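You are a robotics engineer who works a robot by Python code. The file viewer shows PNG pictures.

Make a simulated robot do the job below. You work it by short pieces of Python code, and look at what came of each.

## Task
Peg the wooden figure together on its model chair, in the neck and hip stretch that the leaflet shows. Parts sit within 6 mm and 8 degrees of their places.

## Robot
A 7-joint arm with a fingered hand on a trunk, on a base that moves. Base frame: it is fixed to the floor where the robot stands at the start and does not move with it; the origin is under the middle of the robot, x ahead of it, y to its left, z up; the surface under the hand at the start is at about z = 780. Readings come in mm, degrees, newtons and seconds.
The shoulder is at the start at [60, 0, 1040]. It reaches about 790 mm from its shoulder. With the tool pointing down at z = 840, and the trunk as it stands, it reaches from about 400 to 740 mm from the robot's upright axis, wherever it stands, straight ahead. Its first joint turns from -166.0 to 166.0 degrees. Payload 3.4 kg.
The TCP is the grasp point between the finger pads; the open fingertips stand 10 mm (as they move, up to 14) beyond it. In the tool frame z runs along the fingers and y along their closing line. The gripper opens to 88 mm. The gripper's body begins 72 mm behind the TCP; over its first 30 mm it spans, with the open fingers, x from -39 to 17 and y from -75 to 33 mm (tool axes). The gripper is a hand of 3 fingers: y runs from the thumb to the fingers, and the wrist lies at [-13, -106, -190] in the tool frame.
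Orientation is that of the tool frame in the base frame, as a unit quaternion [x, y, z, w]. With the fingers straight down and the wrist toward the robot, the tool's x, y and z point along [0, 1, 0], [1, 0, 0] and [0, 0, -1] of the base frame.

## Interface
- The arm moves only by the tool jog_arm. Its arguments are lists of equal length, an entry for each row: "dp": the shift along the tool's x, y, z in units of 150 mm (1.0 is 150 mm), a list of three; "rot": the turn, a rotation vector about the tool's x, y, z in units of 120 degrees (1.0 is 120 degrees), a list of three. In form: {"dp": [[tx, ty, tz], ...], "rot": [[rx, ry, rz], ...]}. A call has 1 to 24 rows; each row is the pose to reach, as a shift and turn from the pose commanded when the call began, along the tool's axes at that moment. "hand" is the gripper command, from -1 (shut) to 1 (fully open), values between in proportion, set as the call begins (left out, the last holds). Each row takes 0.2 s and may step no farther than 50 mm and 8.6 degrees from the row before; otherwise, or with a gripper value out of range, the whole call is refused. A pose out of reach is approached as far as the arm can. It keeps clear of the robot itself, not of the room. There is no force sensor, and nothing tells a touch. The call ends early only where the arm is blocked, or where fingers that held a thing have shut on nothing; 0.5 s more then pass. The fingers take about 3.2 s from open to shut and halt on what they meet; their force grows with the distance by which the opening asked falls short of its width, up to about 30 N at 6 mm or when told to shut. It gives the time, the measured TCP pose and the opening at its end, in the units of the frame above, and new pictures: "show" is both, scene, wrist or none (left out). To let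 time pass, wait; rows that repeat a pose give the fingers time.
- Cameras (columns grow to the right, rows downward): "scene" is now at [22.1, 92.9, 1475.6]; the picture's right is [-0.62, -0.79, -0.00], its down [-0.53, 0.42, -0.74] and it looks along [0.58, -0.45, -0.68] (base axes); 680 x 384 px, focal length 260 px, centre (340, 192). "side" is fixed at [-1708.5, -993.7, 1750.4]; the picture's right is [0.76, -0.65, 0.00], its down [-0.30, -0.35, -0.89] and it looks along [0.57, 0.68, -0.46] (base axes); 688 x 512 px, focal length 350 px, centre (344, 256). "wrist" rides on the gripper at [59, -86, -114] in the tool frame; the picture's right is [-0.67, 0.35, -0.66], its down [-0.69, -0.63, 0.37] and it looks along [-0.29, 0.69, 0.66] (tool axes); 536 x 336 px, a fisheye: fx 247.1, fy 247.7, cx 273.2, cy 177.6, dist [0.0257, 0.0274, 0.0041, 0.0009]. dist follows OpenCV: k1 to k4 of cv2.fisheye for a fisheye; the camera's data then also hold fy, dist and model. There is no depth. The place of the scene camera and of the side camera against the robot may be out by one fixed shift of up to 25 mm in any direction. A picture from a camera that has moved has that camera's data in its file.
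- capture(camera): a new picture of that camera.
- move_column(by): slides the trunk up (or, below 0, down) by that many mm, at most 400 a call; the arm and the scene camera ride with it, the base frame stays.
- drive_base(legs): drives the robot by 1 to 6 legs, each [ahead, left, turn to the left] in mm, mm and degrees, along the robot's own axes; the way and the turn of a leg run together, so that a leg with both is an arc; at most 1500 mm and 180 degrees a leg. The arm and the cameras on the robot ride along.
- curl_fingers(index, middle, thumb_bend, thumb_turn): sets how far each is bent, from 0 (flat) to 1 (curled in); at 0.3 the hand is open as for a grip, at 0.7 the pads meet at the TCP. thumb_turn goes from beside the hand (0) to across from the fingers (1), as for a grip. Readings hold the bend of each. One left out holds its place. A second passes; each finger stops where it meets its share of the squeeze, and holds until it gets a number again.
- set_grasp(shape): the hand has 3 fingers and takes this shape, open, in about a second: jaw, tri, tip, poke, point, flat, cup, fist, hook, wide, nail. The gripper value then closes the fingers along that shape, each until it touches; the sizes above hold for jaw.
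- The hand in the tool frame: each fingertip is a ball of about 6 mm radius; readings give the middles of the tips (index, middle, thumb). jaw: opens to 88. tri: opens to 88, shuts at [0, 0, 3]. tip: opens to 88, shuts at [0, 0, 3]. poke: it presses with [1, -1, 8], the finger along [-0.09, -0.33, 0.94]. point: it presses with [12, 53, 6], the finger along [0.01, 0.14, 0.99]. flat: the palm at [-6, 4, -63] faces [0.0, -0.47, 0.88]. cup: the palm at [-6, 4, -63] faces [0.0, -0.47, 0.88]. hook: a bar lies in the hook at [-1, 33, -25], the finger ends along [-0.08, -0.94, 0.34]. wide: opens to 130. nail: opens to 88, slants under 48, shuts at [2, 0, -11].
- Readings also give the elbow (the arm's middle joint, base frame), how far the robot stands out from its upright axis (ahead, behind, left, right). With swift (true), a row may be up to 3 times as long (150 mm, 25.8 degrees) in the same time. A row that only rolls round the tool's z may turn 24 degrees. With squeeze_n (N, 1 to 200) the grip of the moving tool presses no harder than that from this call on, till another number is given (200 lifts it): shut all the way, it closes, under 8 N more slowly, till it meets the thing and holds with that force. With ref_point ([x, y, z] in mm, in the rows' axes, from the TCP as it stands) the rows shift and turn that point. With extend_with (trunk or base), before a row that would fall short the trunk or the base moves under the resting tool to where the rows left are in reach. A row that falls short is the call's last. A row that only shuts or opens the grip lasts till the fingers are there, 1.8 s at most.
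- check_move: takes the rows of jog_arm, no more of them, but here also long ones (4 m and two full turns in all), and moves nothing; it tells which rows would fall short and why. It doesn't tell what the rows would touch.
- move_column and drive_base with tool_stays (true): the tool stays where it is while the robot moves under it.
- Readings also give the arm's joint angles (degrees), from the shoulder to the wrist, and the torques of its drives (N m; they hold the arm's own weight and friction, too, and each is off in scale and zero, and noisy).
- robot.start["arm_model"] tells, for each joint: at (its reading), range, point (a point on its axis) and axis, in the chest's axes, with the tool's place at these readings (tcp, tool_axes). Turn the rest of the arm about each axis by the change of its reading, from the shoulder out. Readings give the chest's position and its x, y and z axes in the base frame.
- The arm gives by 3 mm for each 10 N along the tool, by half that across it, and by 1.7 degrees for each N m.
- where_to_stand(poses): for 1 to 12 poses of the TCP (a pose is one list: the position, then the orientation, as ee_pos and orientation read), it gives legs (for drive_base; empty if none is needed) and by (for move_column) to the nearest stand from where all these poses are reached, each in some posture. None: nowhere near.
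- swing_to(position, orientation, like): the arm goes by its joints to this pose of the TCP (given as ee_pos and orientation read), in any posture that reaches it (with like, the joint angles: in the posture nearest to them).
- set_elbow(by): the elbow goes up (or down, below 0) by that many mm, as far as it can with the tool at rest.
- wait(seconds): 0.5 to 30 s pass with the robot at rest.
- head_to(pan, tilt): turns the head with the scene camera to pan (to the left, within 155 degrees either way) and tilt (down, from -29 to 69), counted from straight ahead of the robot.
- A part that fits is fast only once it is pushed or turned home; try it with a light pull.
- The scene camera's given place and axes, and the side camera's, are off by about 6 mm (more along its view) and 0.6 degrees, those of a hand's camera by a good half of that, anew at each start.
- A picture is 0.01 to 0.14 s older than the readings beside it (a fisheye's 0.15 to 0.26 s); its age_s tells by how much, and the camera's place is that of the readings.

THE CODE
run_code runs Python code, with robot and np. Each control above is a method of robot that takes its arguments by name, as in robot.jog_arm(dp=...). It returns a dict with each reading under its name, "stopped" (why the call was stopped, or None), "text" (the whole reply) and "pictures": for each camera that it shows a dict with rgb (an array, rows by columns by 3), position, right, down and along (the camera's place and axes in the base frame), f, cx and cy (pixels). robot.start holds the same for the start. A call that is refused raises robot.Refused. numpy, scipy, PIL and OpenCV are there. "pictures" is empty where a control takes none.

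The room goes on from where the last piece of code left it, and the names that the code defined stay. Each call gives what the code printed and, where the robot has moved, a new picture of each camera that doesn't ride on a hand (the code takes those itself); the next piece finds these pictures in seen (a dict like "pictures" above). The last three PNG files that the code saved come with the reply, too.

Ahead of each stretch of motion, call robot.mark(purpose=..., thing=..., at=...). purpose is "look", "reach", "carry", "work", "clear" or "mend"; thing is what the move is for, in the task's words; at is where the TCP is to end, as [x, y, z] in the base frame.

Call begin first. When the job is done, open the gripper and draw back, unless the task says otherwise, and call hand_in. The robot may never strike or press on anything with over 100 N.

Request:
begin()

```text
The code runs in /workdir/runs/start0.
t: 0.0
ee_pos: [312.1, -251.4, 1100.0]
orientation: [0.707, 0.708, 0.001, 0.001]
finger_gap: 87.7
shape: jaw
bend: [0.3, 0.3, 0.3, 0.97]
fingertips: [[5.5, 49.0, 2.2], [-9.1, 50.0, 3.5], [0.0, -49.7, 0.8]]
joint angles: [48.0, -10.0, -11.3, 108.4, 32.7, 64.7, -69.3]
joint torques: [0.34, -3.25, 0.39, -7.61, 0.35, -0.06, -0.03]
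elbow: [47.6, 5.6, 1302.9]
trunk travel left (down, up): [-513.0, 77.0]
robot x, y, heading: [3.2, 0.0, 0.2]
stands out: [376.0, 245.0, 237.0, 309.0]
chest position: [-1.2, 0.2, 1039.8]
chest axes: [[1.0, 0.0, 0.0007], [0.0, 1.0, -0.0002], [-0.0007, 0.0002, 1.0]]
head pan, tilt: [-38.2, 42.7]
at 0 s; pictures: scene, side
```

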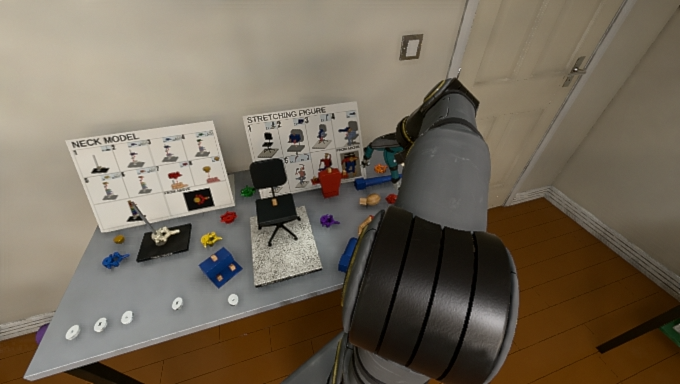

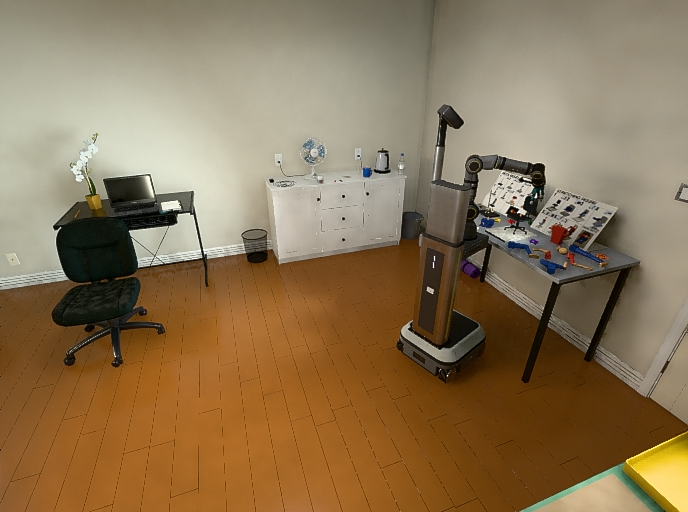

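```python
import cv2, numpy as np
from PIL import Image
print(robot.start.keys())
print(robot.start['text'])
print(robot.start['arm_model'])
def save(name, rgb, box=None, s=1):
    im=Image.fromarray(rgb)
    if box: im=im.crop(box)
    im=im.resize((int(im.width*s),int(im.height*s)),Image.LANCZOS)
    im.save(name)
r=robot.capture(camera='scene'); sc0=r['pictures']['scene']
print({k:v for k,v in sc0.items() if k!='rgb'})
r=robot.capture(camera='wrist'); w0=r['pictures']['wrist']
print({k:v for k,v in w0.items() if k!='rgb'})
r=robot.capture(camera='side'); sd0=r['pictures']['side']
save('a.png',sc0['rgb'],(180,80,430,300),5)
save('b.png',w0['rgb'],None,2.5)
save('c.png',sd0['rgb'],(460,150,650,300),6)
```

```text
dict_keys(['stopped', 'text', 't', 'ee_pos', 'orientation', 'finger_gap', 'shape', 'bend', 'fingertips', 'joint angles', 'joint torques', 'elbow', 'trunk travel left (down, up)', 'robot x, y, heading', 'stands out', 'chest position', 'chest axes', 'head pan, tilt', 'pictures', 'arm_model'])
t: 0.0
ee_pos: [312.1, -251.4, 1100.0]
orientation: [0.707, 0.708, 0.001, 0.001]
finger_gap: 87.7
shape: jaw
bend: [0.3, 0.3, 0.3, 0.97]
fingertips: [[5.5, 49.0, 2.2], [-9.1, 50.0, 3.5], [0.0, -49.7, 0.8]]
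joint angles: [48.0, -10.0, -11.3, 108.4, 32.7, 64.7, -69.3]
joint torques: [0.34, -3.25, 0.39, -7.61, 0.35, -0.06, -0.03]
elbow: [47.6, 5.6, 1302.9]
trunk travel left (down, up): [-513.0, 77.0]
robot x, y, heading: [3.2, 0.0, 0.2]
stands out: [376.0, 245.0, 237.0, 309.0]
chest position: [-1.2, 0.2, 1039.8]
chest axes: [[1.0, 0.0, 0.0007], [0.0, 1.0, -0.0002], [-0.0007, 0.0002, 1.0]]
head pan, tilt: [-38.2, 42.7]
{'at': [48.01, -10.01, -11.27, 108.44, 32.7, 64.66, -69.32], 'range': [[-164.0, 164.0], [-84.0, 118.0], [-147.0, 147.0], [2.0, 147.0], [-164.0, 164.0], [-115.0, 115.0], [-172.0, 172.0]], 'point': [[60.6, -0.2, -153.2], [60.8, -0.2, 0.3], [51.7, 9.8, 77.2], [47.8, 4.3, 262.6], [100.4, -84.8, 281.5], [208.5, -263.4, 249.7], [250.5, -263.5, 193.8]], 'axis': [[-0.0007, 0.0002, -1.0], [0.7432, 0.669, -0.0004], [-0.1156, 0.129, 0.9849], [0.8577, 0.5131, 0.0335], [0.5119, -0.8458, -0.1503], [0.7481, 0.3528, 0.562], [0.6008, -0.0004, -0.7994]], 'slides': [False, False, False, False, False, False, False], 'tcp': [314.1, -250.8, 59.8], 'tool_axes': [[0.0005, 1.0, -0.0001], [1.0, -0.0005, -0.0013], [-0.0013, -0.0001, -1.0]]}
{'position': array([  22.1,   92.9, 1475.6]), 'right': array([-6.180e-01, -7.861e-01, -3.000e-04]), 'down': array([-0.5327,  0.4191, -0.7352]), 'along': array([ 0.5781, -0.4543, -0.6778]), 'f': 260.2, 'cx': 340.0, 'cy': 192.0, 'age_s': 0.04}
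{'position': array([ 226.4, -189.5, 1213.8]), 'right': array([ 0.3469, -0.6704,  0.6558]), 'down': array([-0.6292, -0.685 , -0.3673]), 'along': array([ 0.6955, -0.2852, -0.6595]), 'f': 247.1, 'cx': 273.2, 'cy': 177.6, 'fy': 247.7, 'dist': array([0.0257, 0.0274, 0.0041, 0.0009]), 'model': 'fisheye', 'age_s': 0.204}
at 0 s; pictures: a.png, b.png, c.png
```

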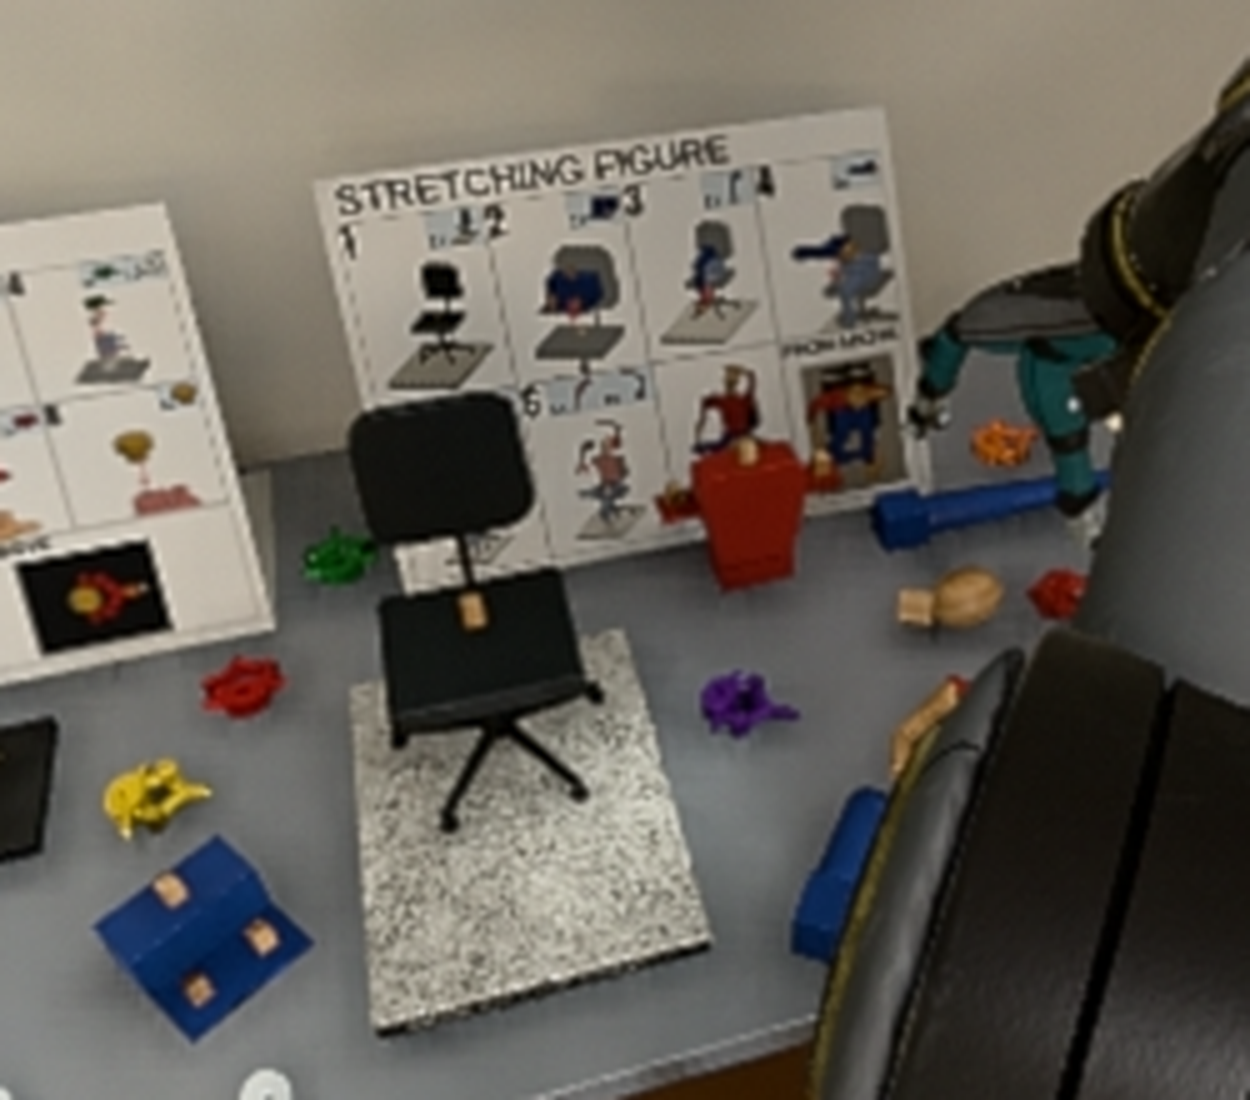

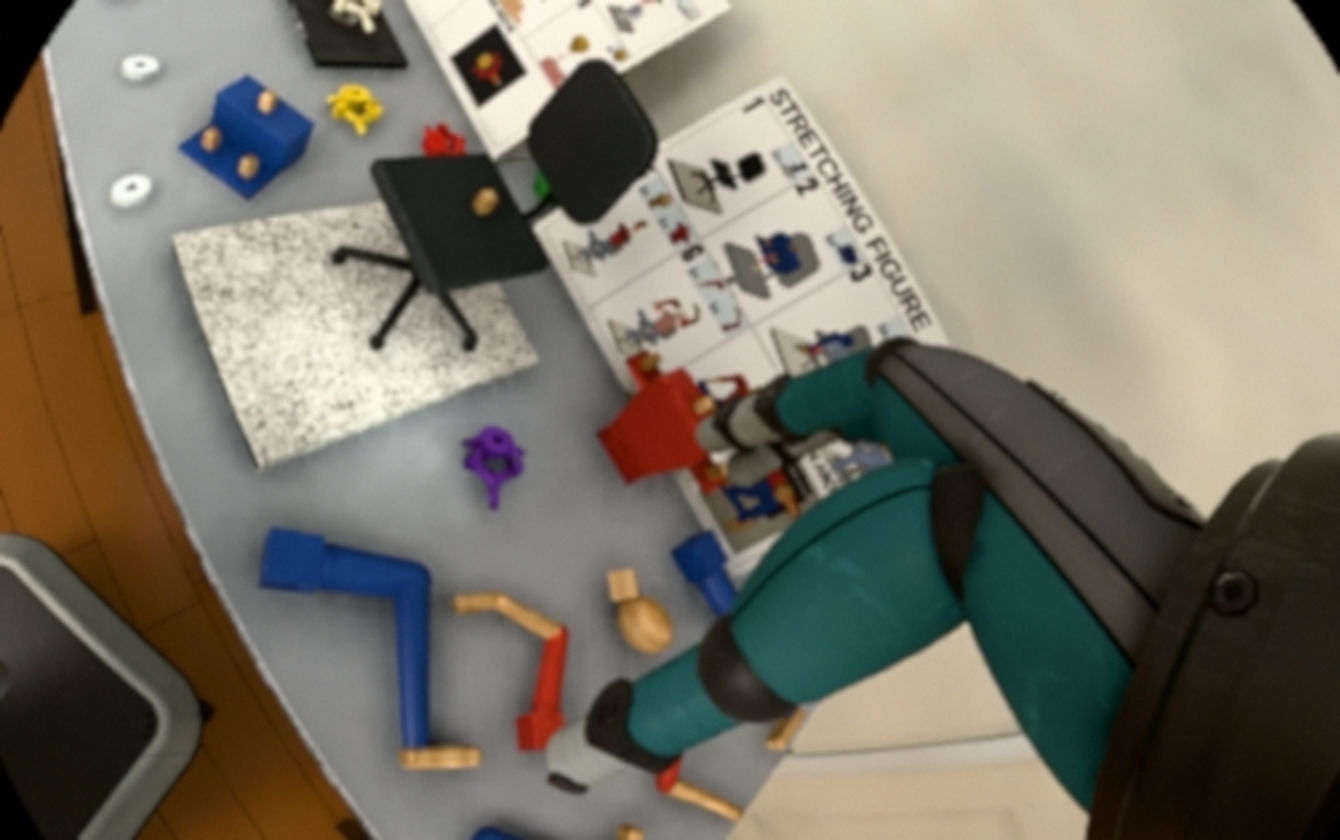

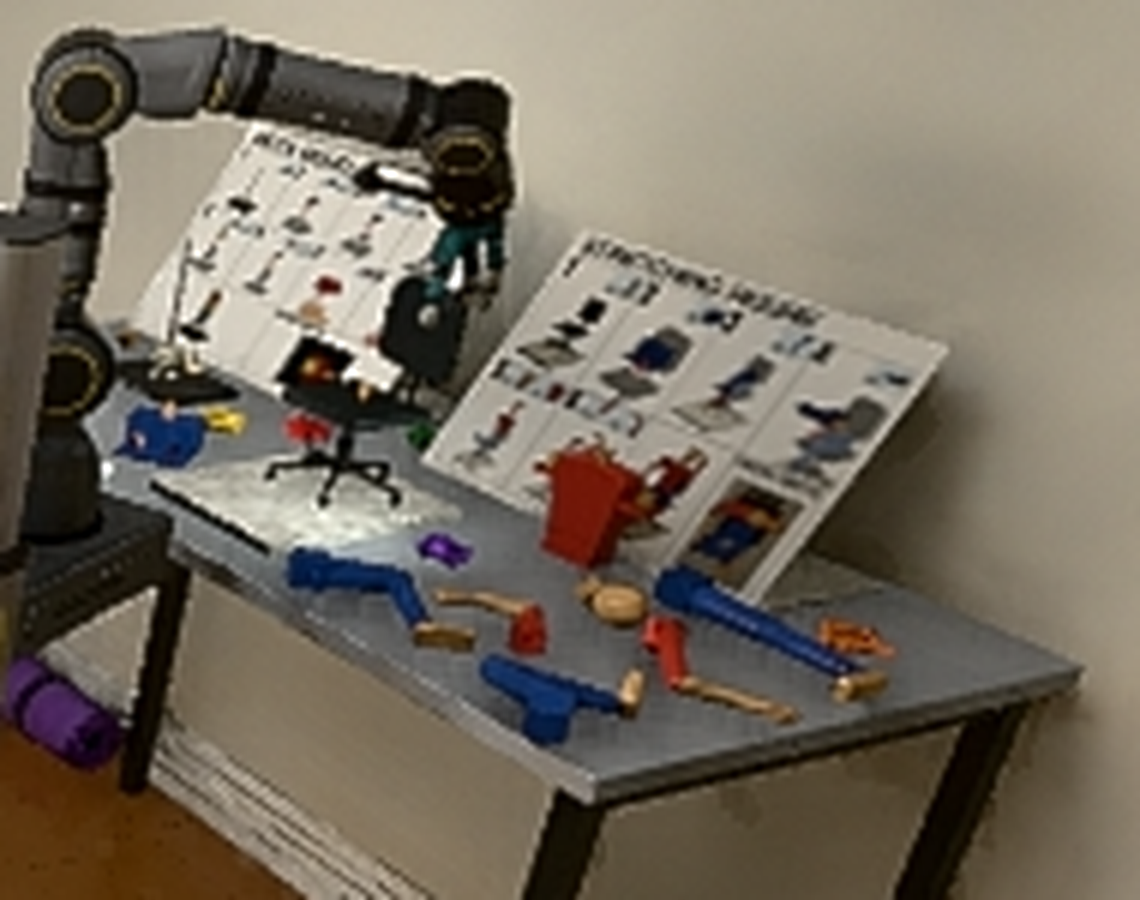

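```python
from scipy.spatial.transform import Rotation as Rot, Slerp
from PIL import ImageDraw
def camR(c): 
    R=np.array([c['right'],c['down'],c['along']],float).T
    u,s,vt=np.linalg.svd(R); return u@vt
def proj(c,P):
    P=np.asarray(P,float); sh=P.shape[:-1]
    X=(P.reshape(-1,3)-c['position'])@camR(c)
    if c.get('model')=='fisheye':
        r=np.hypot(X[:,0],X[:,1]); th=np.arctan2(r,X[:,2]); k=c['dist']
        td=th*(1+k[0]*th**2+k[1]*th**4+k[2]*th**6+k[3]*th**8)
        s=td/np.maximum(r,1e-9)
        uv=np.stack([c['f']*X[:,0]*s+c['cx'],c['fy']*X[:,1]*s+c['cy']],-1)
    else:
        z=np.where(X[:,2]>1e-6,X[:,2],1e-6)
        uv=np.stack([c['f']*X[:,0]/z+c['cx'],c['f']*X[:,1]/z+c['cy']],-1)
    return uv.reshape(sh+(2,))
def ray(c,uv):
    u,v=uv
    if c.get('model')=='fisheye':
        x=(u-c['cx'])/c['f']; y=(v-c['cy'])/c['fy']; td=np.hypot(x,y); k=c['dist']; th=td
        for i in range(30):
            th-= (th*(1+k[0]*th**2+k[1]*th**4+k[2]*th**6+k[3]*th**8)-td)/(1+3*k[0]*th**2+5*k[1]*th**4+7*k[2]*th**6+9*k[3]*th**8)
        d=np.array([x/max(td,1e-9)*np.sin(th),y/max(td,1e-9)*np.sin(th),np.cos(th)])
    else:
        d=np.array([(u-c['cx'])/c['f'],(v-c['cy'])/c['f'],1]); d/=np.linalg.norm(d)
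    return camR(c)@d
def onz(c,uv,z):
    d=ray(c,uv); p=np.array(c['position'],float); return p+d*(z-p[2])/d[2]
def tri(obs):
    A=np.zeros((3,3)); b=np.zeros(3)
    for c,uv in obs:
        d=ray(c,uv); M=np.eye(3)-np.outer(d,d); A+=M; b+=M@c['position']
    P=np.linalg.solve(A,b)
    return P,[np.round(proj(c,P)-uv,1) for c,uv in obs]
def planeview(c,o,ex,ey,w,h,s):
    # image pixel (i,j) = o+ex*i/s+ey*j/s
    i,j=np.meshgrid(np.arange(int(w*s)),np.arange(int(h*s)))
    P=np.array(o,float)+i[...,None]/s*np.array(ex,float)+j[...,None]/s*np.array(ey,float)
    uv=proj(c,P).astype(np.float32)
    return cv2.remap(c['rgb'],uv[...,0],uv[...,1],cv2.INTER_CUBIC)
def top(c,x0,x1,y0,y1,z,s,name=None,grid=50):
    # up = +x, right = -y
    im=Image.fromarray(planeview(c,[x1,y1,z],[0,-1,0],[-1,0,0],y1-y0,x1-x0,s))
    d=ImageDraw.Draw(im,'RGBA')
    if grid:
        for x in np.arange(np.ceil(x0/grid)*grid,x1+1e-6,grid):
            d.line([0,(x1-x)*s,im.width,(x1-x)*s],fill=(255,255,0,70)); d.text((2,(x1-x)*s),str(int(x)),fill=(255,255,0,255))
        for y in np.arange(np.ceil(y0/grid)*grid,y1+1e-6,grid):
            d.line([(y1-y)*s,0,(y1-y)*s,im.height],fill=(255,255,0,70)); d.text(((y1-y)*s+2,2),str(int(y)),fill=(255,255,0,255))
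    if name: im.save(name)
    return im
def crop(c,box,s,name=None,grid=10,pts=None,lines=None):
    rgb=c['rgb'] if isinstance(c,dict) else c
    x0,y0,x1,y1=box
    im=Image.fromarray(rgb).crop(box).resize((int((x1-x0)*s),int((y1-y0)*s)),Image.BICUBIC)
    d=ImageDraw.Draw(im,'RGBA')
    T=lambda u,v:((u-x0+0.5)*s,(v-y0+0.5)*s)
    if grid:
        for u in range(int(np.ceil(x0/grid)*grid),x1,grid):
            X=T(u,0)[0]; d.line([X,0,X,8],fill=(255,255,0,255)); d.text((X+2,8),str(u),fill=(255,255,0,255))
        for v in range(int(np.ceil(y0/grid)*grid),y1,grid):
            Y=T(0,v)[1]; d.line([0,Y,8,Y],fill=(255,255,0,255)); d.text((10,Y-5),str(v),fill=(255,255,0,255))
    if pts is not None:
        for p in pts:
            X,Y=T(*proj(c,p)); d.ellipse([X-3,Y-3,X+3,Y+3],outline=(0,255,0,255))
    if lines is not None:
        for a,b in lines:
            L=proj(c,np.linspace(a,b,8)); d.line([T(*q) for q in L],fill=(0,255,0,200))
    if name: im.save(name)
    return im
np.set_printoptions(precision=3,suppress=True)
top(sc0,150,850,-750,600,780,1,'a.png')
top(w0,150,850,-750,600,780,1,'b.png')
top(sd0,150,850,-750,600,780,1,'c.png')
```

```text
at 0 s; pictures: a.png, b.png, c.png
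```

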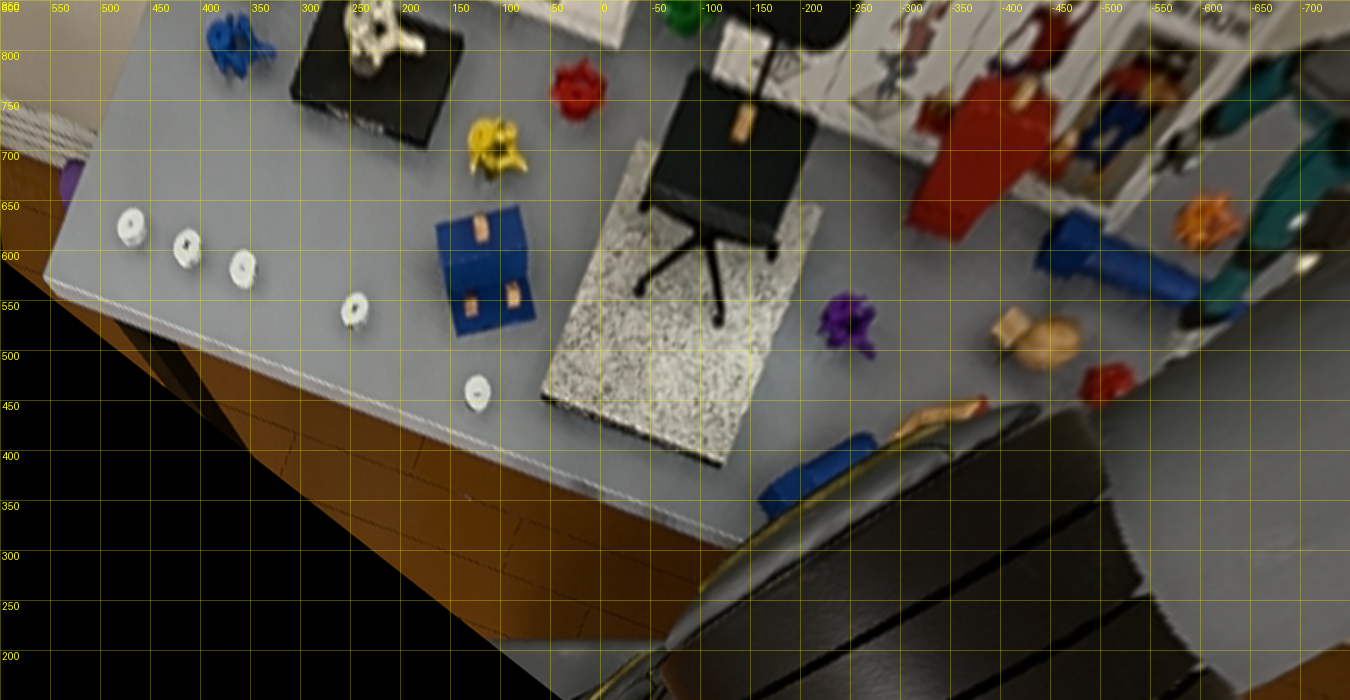

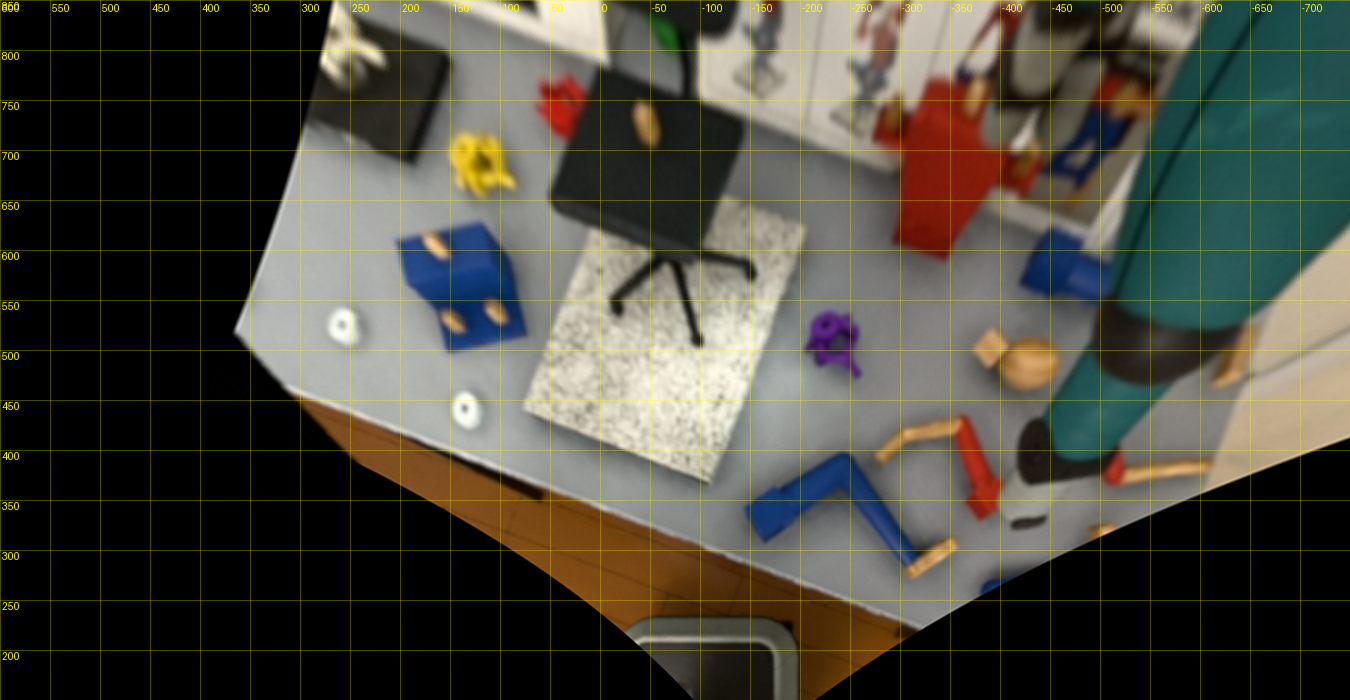

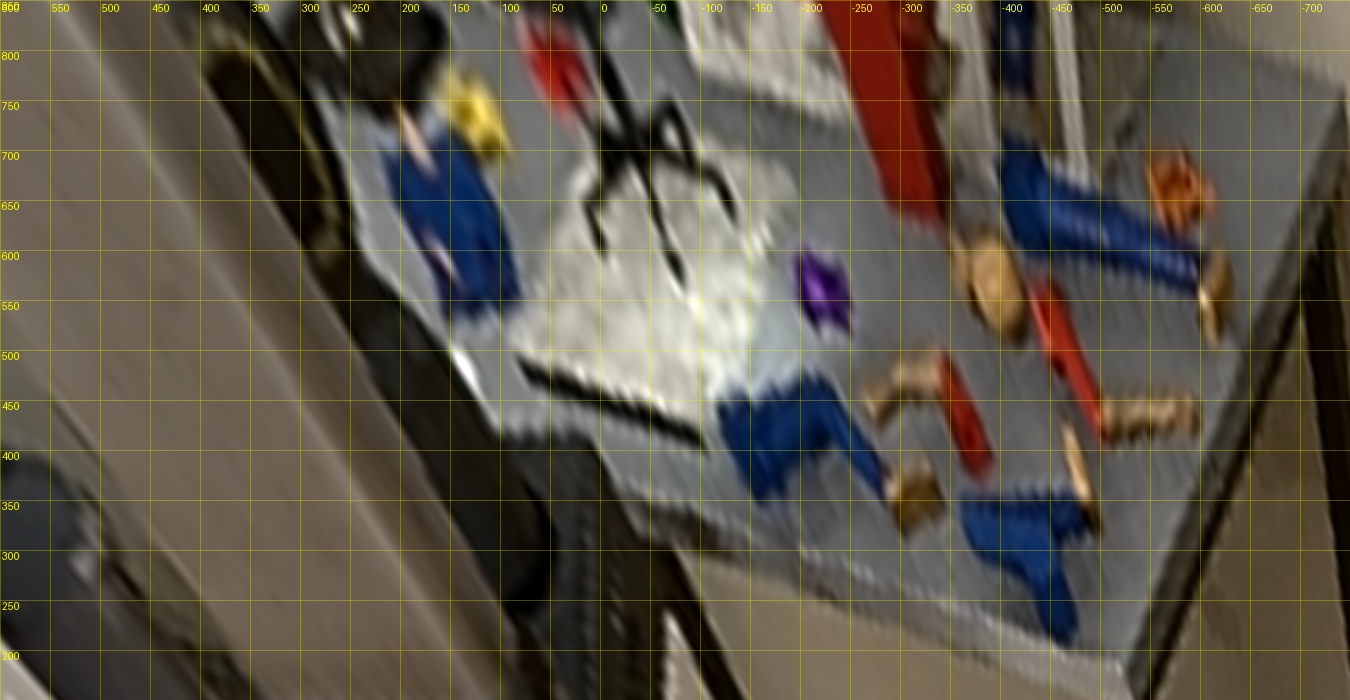

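```python
def cap(cam,n=4):
    cs=[robot.capture(camera=cam)['pictures'][cam] for i in range(n)]
    c=dict(cs[-1]); c['rgb']=np.clip(np.mean([x['rgb'].astype(float) for x in cs],0)+.5,0,255).astype(np.uint8)
    c['sd']=np.std([x['rgb'].astype(float) for x in cs],0).mean()
    return c
sc0=cap('scene',8); w0=cap('wrist',8); sd0=cap('side',8)
print(sc0['sd'],w0['sd'],sd0['sd'])
crop(sc0,(235,90,375,205),9,'a.png')
crop(w0,(200,20,400,250),5,'b.png')
crop(sd0,(490,180,630,290),9,'c.png')
print(robot.capture(camera='scene')['text'])
```

```text
0.6875917007955056 4.32600395668504 0.6903725345478525
taken
at 0 s; pictures: a.png, b.png, c.png
```

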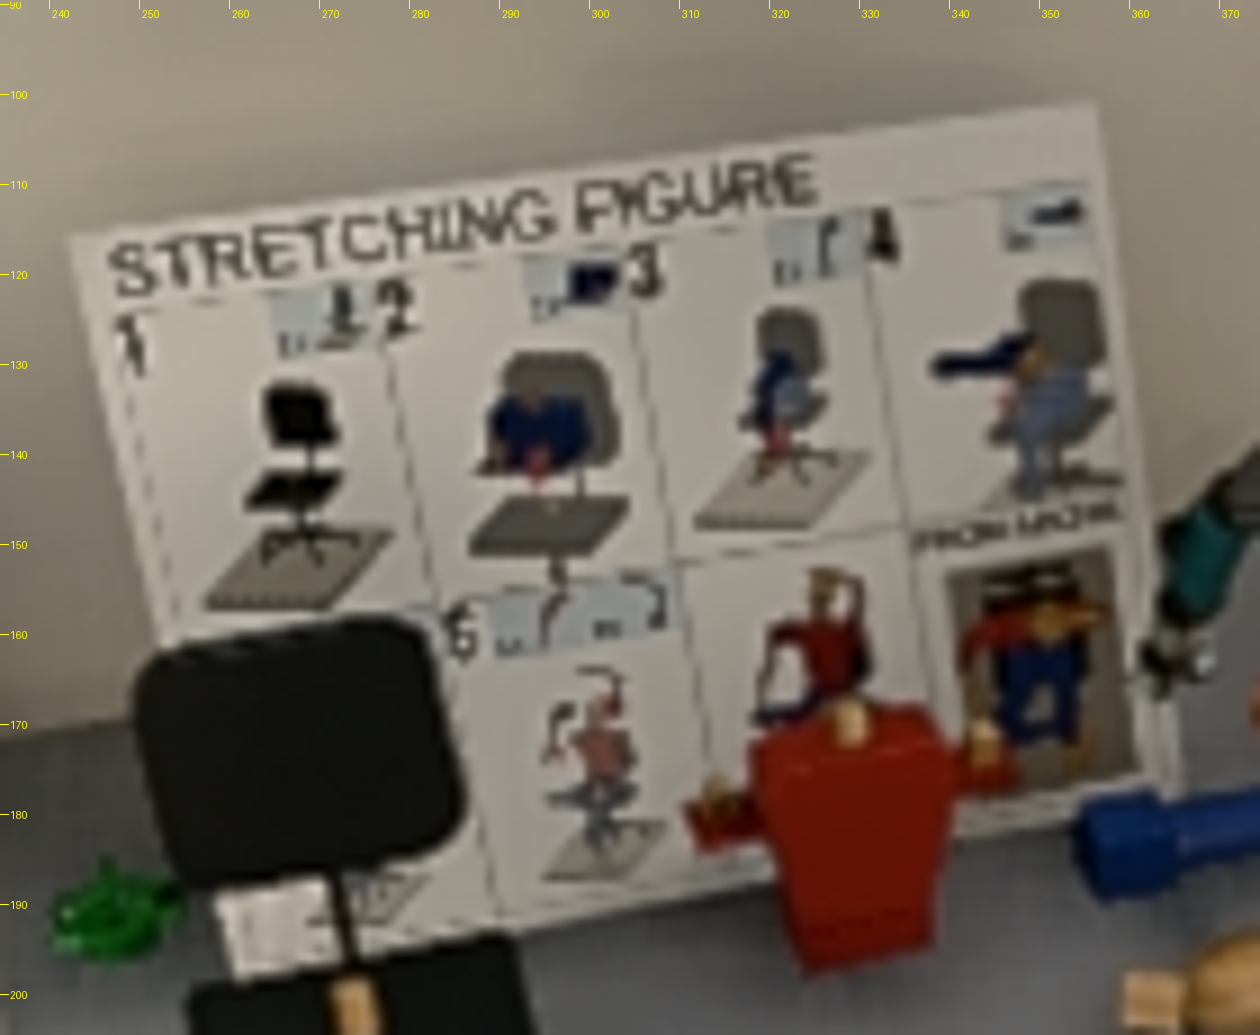

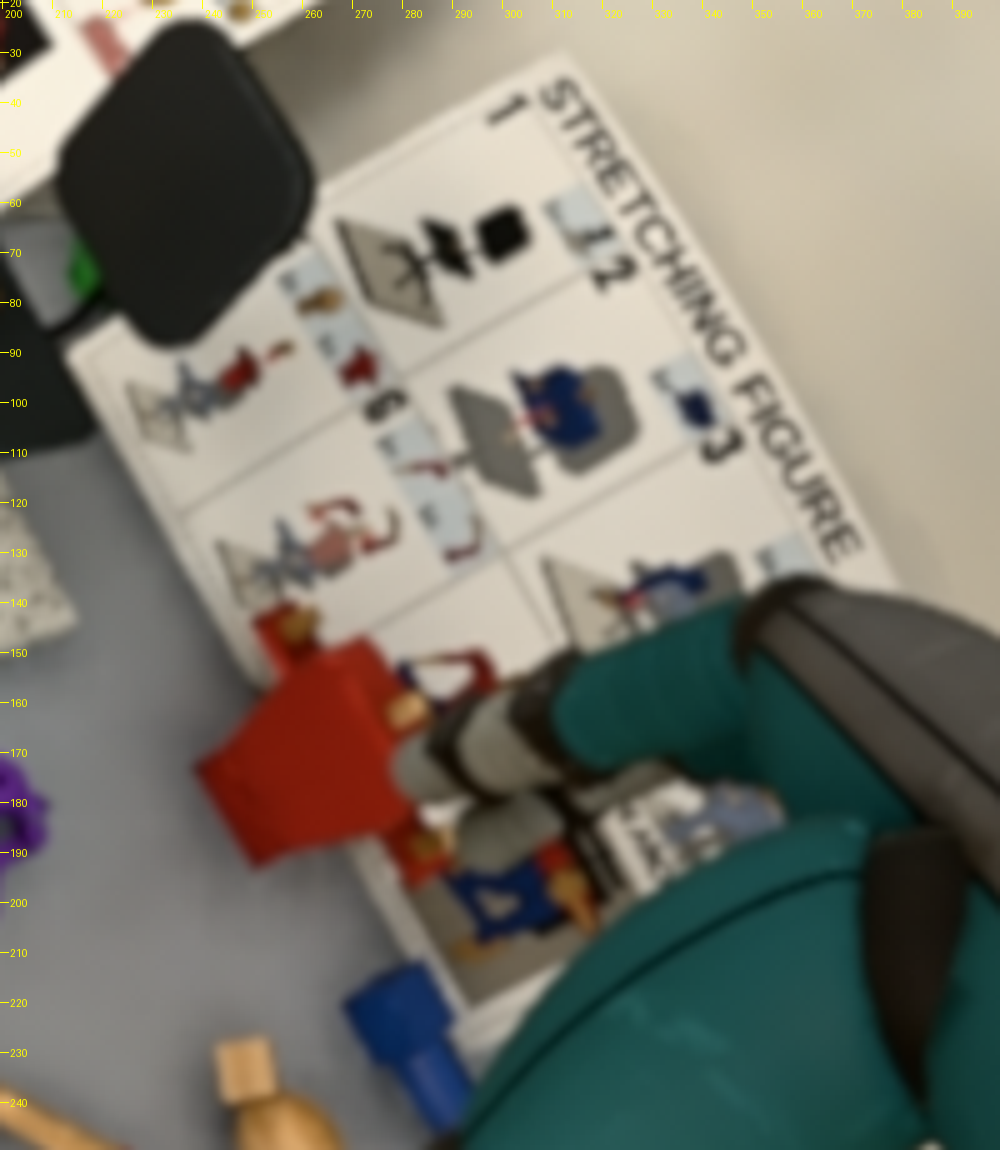

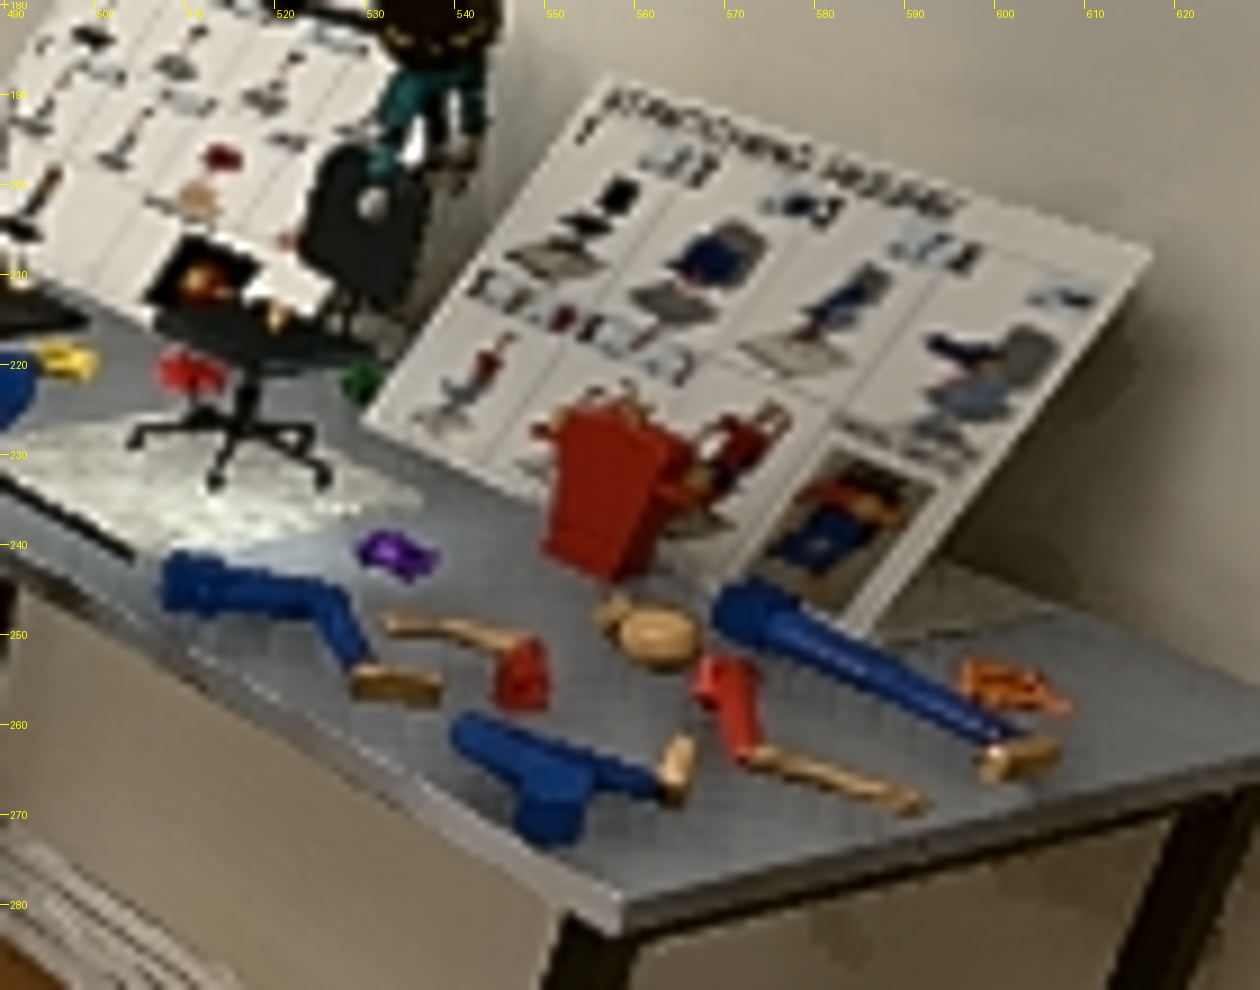

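```python
AM=robot.start['arm_model']
q0=np.array(AM['at']); QR=np.array(AM['range']); JP=np.array(AM['point']); JA=np.array(AM['axis']); JA/=np.linalg.norm(JA,axis=1)[:,None]
T0=np.eye(4); T0[:3,:3]=Rot.from_matrix(np.array(AM['tool_axes']).T).as_matrix(); T0[:3,3]=AM['tcp']
def mk(R,p):
    T=np.eye(4); T[:3,:3]=R; T[:3,3]=p; return T
def rod(a,t):
    K=np.array([[0,-a[2],a[1]],[a[2],0,-a[0]],[-a[1],a[0],0]]); return np.eye(3)+np.sin(t)*K+(1-np.cos(t))*K@K
def fk(q,full=False):
    T=np.eye(4); P=[];A=[]
    for i in range(7):
        P.append(T[:3,:3]@JP[i]+T[:3,3]); A.append(T[:3,:3]@JA[i])
        R=rod(JA[i],np.radians(q[i]-q0[i])); T=T@mk(R,JP[i]-R@JP[i])
    return (T@T0,np.array(P),np.array(A)) if full else T@T0
S={}
def upd(r):
    global S
    if 'ee_pos' in r: S=r
    return r
upd(robot.start)
def chestT(s=None):
    s=s or S
    return mk(Rot.from_matrix(np.array(s['chest axes']).T).as_matrix(),s['chest position'])
def pose(s=None):
    s=s or S
    return mk(Rot.from_quat(s['orientation']).as_matrix(),s['ee_pos'])
def ik(T,q,C=None,it=60):
    C=chestT() if C is None else C
    Tc=np.linalg.inv(C)@T; q=np.array(q,float)
    for k in range(it):
        F,P,A=fk(q,True)
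        e=np.r_[(Tc[:3,3]-F[:3,3])/300,Rot.from_matrix(Tc[:3,:3]@F[:3,:3].T).as_rotvec()]
        if np.linalg.norm(e)<1e-4: break
        J=np.vstack([np.cross(A,F[:3,3]-P).T/300,A.T])
        dq=J.T@np.linalg.solve(J@J.T+1e-3*np.eye(6),e)
        lim=((q<=QR[:,0]+1e-6)&(dq<0))|((q>=QR[:,1]-1e-6)&(dq>0))
        if lim.any():
            J[:,lim]=0; dq=J.T@np.linalg.solve(J@J.T+1e-3*np.eye(6),e)
        dq=np.degrees(dq); dq*=min(1,15/max(np.abs(dq).max(),1e-9))
        q=np.clip(q+dq,QR[:,0],QR[:,1])
    return q,np.linalg.norm(e)
CMD=pose()
# camera in tool
TC=np.linalg.inv(pose())@mk(camR(w0),w0['position']); print(TC)
def vcam(T):
    W=T@TC; c={k:w0[k] for k in ['f','fy','cx','cy','dist','model']}
    c.update(position=W[:3,3],right=W[:3,0],down=W[:3,1],along=W[:3,2]); return c
def interp(Ts,step=40,astep=7.5):
    out=[]
    for A,B in zip(Ts[:-1],Ts[1:]):
        rv=Rot.from_matrix(A[:3,:3].T@B[:3,:3]).as_rotvec()
        n=int(max(1,np.ceil(np.linalg.norm(B[:3,3]-A[:3,3])/step),np.ceil(np.degrees(np.linalg.norm(rv))/astep)))
        for k in range(1,n+1):
            out.append(mk(A[:3,:3]@Rot.from_rotvec(rv*k/n).as_matrix(),A[:3,3]+(B[:3,3]-A[:3,3])*k/n))
    return out
def rows(base,Ts):
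    dp=[];rot=[]
    for T in Ts:
        D=np.linalg.inv(base)@T
        dp.append((D[:3,3]/150).tolist()); rot.append((np.degrees(Rot.from_matrix(D[:3,:3]).as_rotvec())/120).tolist())
    return dict(dp=dp,rot=rot)
def status():
    D=np.linalg.inv(CMD)@pose()
    print('t',S['t'],'pos',S['ee_pos'],'gap',S['finger_gap'],'err(world)',np.round(pose()[:3,3]-CMD[:3,3],1),'roterr(world)',np.round(np.degrees(Rot.from_matrix(pose()[:3,:3]@CMD[:3,:3].T).as_rotvec()),2),'q',S['joint angles'],'stopped',S['stopped'])
def run(Ts,**kw):
    global CMD
    for i in range(0,len(Ts),24):
        ch=Ts[i:i+24]
        r=upd(robot.jog_arm(**rows(CMD,ch),**kw)); kw.pop('hand',None)
        if r['stopped']:
            print('STOPPED',r['text']); CMD=pose(); return r
        CMD=ch[-1]
    status(); return r
def go(*Ts,step=40,astep=7.5,**kw):
    return run(interp([CMD]+list(Ts),step,astep),**kw)
def chk(*Ts):
    print(robot.check_move(**rows(CMD,Ts))['text'])
def simq(Ts,q=None,C=None,v=True):
    q=np.array(S['joint angles']) if q is None else q
    worst=0
    for T in Ts:
        q,e=ik(T,q,C); worst=max(worst,e)
    if v: print('q',np.round(q),'worst',round(worst,4))
    return q
sc=dict(sc0); sc['position']=sc0['position']+np.array([-15,14,0])
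for a,b in [((242.3,115.7),(312.5,30)),((260.5,198.7),(212.3,89.7)),((329,169.5),(281.5,161)),((273.8,199),(196,79))]:
    print(tri([(sc,a),(w0,b)]))
```

```text
[[  -0.671   -0.684   -0.286   62.021]
 [   0.348   -0.631    0.693  -85.29 ]
 [  -0.655    0.366    0.661 -114.042]
 [   0.       0.       0.       1.   ]]
(array([ 912.333, -157.278, 1042.81 ]), [array([ 0., -0.]), array([-0.,  0.])])
(array([760.054, -96.318, 776.831]), [array([0.1, 0.4]), array([ 0.5, -0.4])])
(array([ 628.218, -329.999,  887.048]), [array([0. , 0.4]), array([ 0.6, -0.3])])
(array([588.302, -89.208, 909.441]), [array([0.3, 0.9]), array([ 1.2, -0.9])])
at 0 s; pictures: none, as the robot has not moved
```

```python
HM=np.zeros((336,536),np.uint8)
cv2.fillPoly(HM,[np.array([(218,300),(240,272),(280,255),(300,222),(320,190),(290,192),(277,172),(310,150),(355,134),(410,150),(480,205),(536,170),(536,336),(440,336),(385,252),(310,288),(225,318)])],1)
def Rz(a): return Rot.from_euler('z',a,degrees=True).as_matrix()
def Rx(a): return Rot.from_euler('x',a,degrees=True).as_matrix()
def Ry(a): return Rot.from_euler('y',a,degrees=True).as_matrix()
DOWN=np.array([[0,1,0],[1,0,0],[0,0,-1.]]).T
Lo=np.array([912,-157,1043.]); Lx=np.array([-0.372,-0.928,0]); Ly=np.array([760-912,-96+157,778-1043.]); LH=np.linalg.norm(Ly); Ly/=LH
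def vview(T):
    c=vcam(T); im=np.full((336,536,3),200,np.uint8)
    for i in range(5):
        cv2.polylines(im,[proj(c,np.linspace(Lo+Lx*i*107,Lo+Lx*i*107+Ly*LH,20)).astype(np.int32)],False,(0,0,0))
    for j in [0,30,170,LH]:
        cv2.polylines(im,[proj(c,np.linspace(Lo+Ly*j,Lo+Lx*428+Ly*j,20)).astype(np.int32)],False,(0,0,0))
    cv2.polylines(im,[proj(c,np.array([[615,-300,780],[600,-345,780],[608,-385,875],[645,-280,875]])).astype(np.int32)],True,(255,0,0),2)
    cv2.polylines(im,[proj(c,np.array([[660,-50,940],[620,-155,940],[620,-155,1040],[660,-50,1040]])).astype(np.int32)],True,(0,0,255),2)
    im[HM>0]=(im[HM>0]*0.5).astype(np.uint8); return im
def fromcam(R,pc): return mk(R,np.array(pc,float)-R@TC[:3,3])
cands=[fromcam(Rz(-35)@DOWN,[570,-310,1090]),fromcam(Rz(-45)@Ry(-10)@DOWN,[590,-320,1080]),fromcam(Rz(-40)@Ry(-20)@Rx(15)@DOWN,[590,-320,1080]),fromcam(Rz(-25)@Ry(-10)@Rx(-20)@DOWN,[590,-320,1080])]
ims=[vview(T) for T in cands]
Image.fromarray(np.vstack([np.hstack(ims[:2]),np.hstack(ims[2:])])).save('a.png')
for T in cands: print(T[:3,3]); simq(interp([CMD,T]))
```

```text
[ 604.292 -409.725  975.958]
q [ 37.  72. -19.  11.  21.  60.  -6.] worst 0.0529
[ 619.541 -437.251  982.501]
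q [ 31.  68. -28.  23.  23.  44.   4.] worst 0.0298
[ 664.928 -422.545  990.574]
q [ 34.  72. -27.  20.  52.  35. -14.] worst 0.0239
[ 638.538 -449.976 1010.165]
q [ 31.  67. -23.  21.  15.  42. -17.] worst 0.0951
at 0 s; pictures: a.png
```

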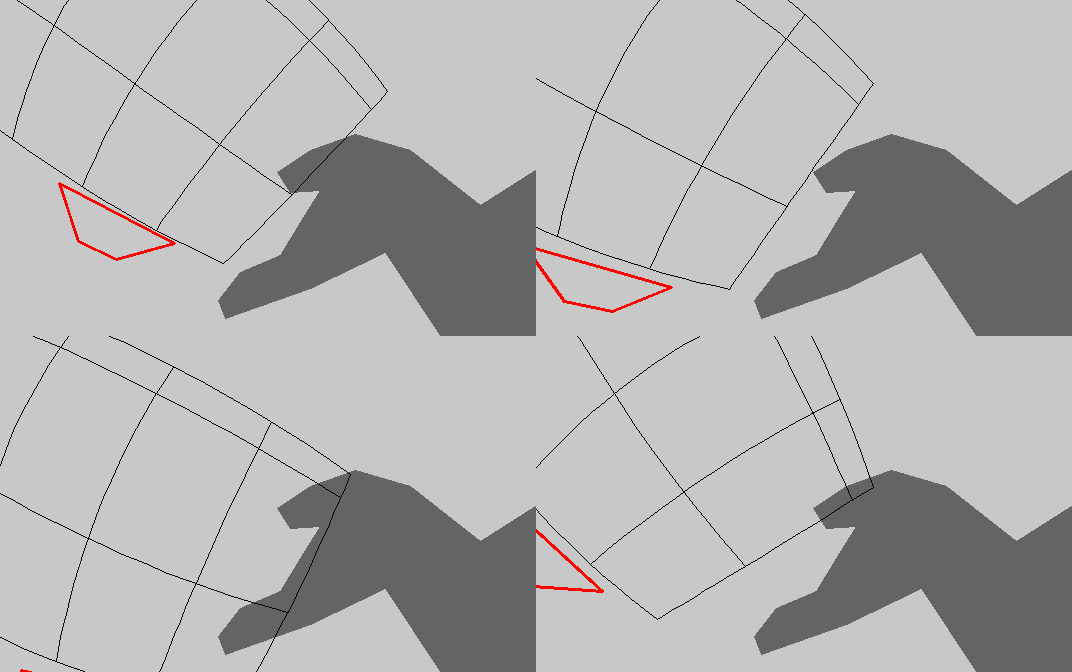

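```python
W={}; SC={}
def wcap(name,n=8):
    c=cap('wrist',n); c['T']=pose(); c['S']={k:v for k,v in S.items() if k!='pictures'}; W[name]=c; return c
def scap(name,n=3):
    c=cap('scene',n); c['T']=pose(); c['S']={k:v for k,v in S.items() if k!='pictures'}; SC[name]=c; return c
w0=wcap('w0',12); sc0=scap('s0')
T=fromcam(Rz(-30)@Ry(-8)@Rx(5)@DOWN,[545,-295,1075]); print(T[:3,3]); chk(T)
robot.mark(purpose='look',thing='leaflet of the stretching figure',at=T[:3,3].tolist())
go(T)
w1=wcap('w1',16); s1=scap('s1')
crop(w1,(0,0,536,336),2.5,'a.png',grid=20)
Image.fromarray(planeview(w1,Lo-10*Lx-10*Ly,Lx,Ly,450,330,3)).save('b.png')
```

```text
[ 606.566 -390.411  969.015]
every row is in reach
fingertips at the last pose, as now bent (base frame): [[652.0, -410.0, 973.0], [646.0, -423.0, 971.0], [564.0, -365.0, 960.0]]
t 2.4 pos [607.2, -389.6, 966.9] gap 87.7 err(world) [ 0.6  0.8 -2.1] roterr(world) [0.23 0.21 0.  ] q [34.0, 56.1, -14.2, 44.6, 34.0, 39.4, -24.6] stopped None
at 2 s; pictures: scene, side, a.png, b.png
```

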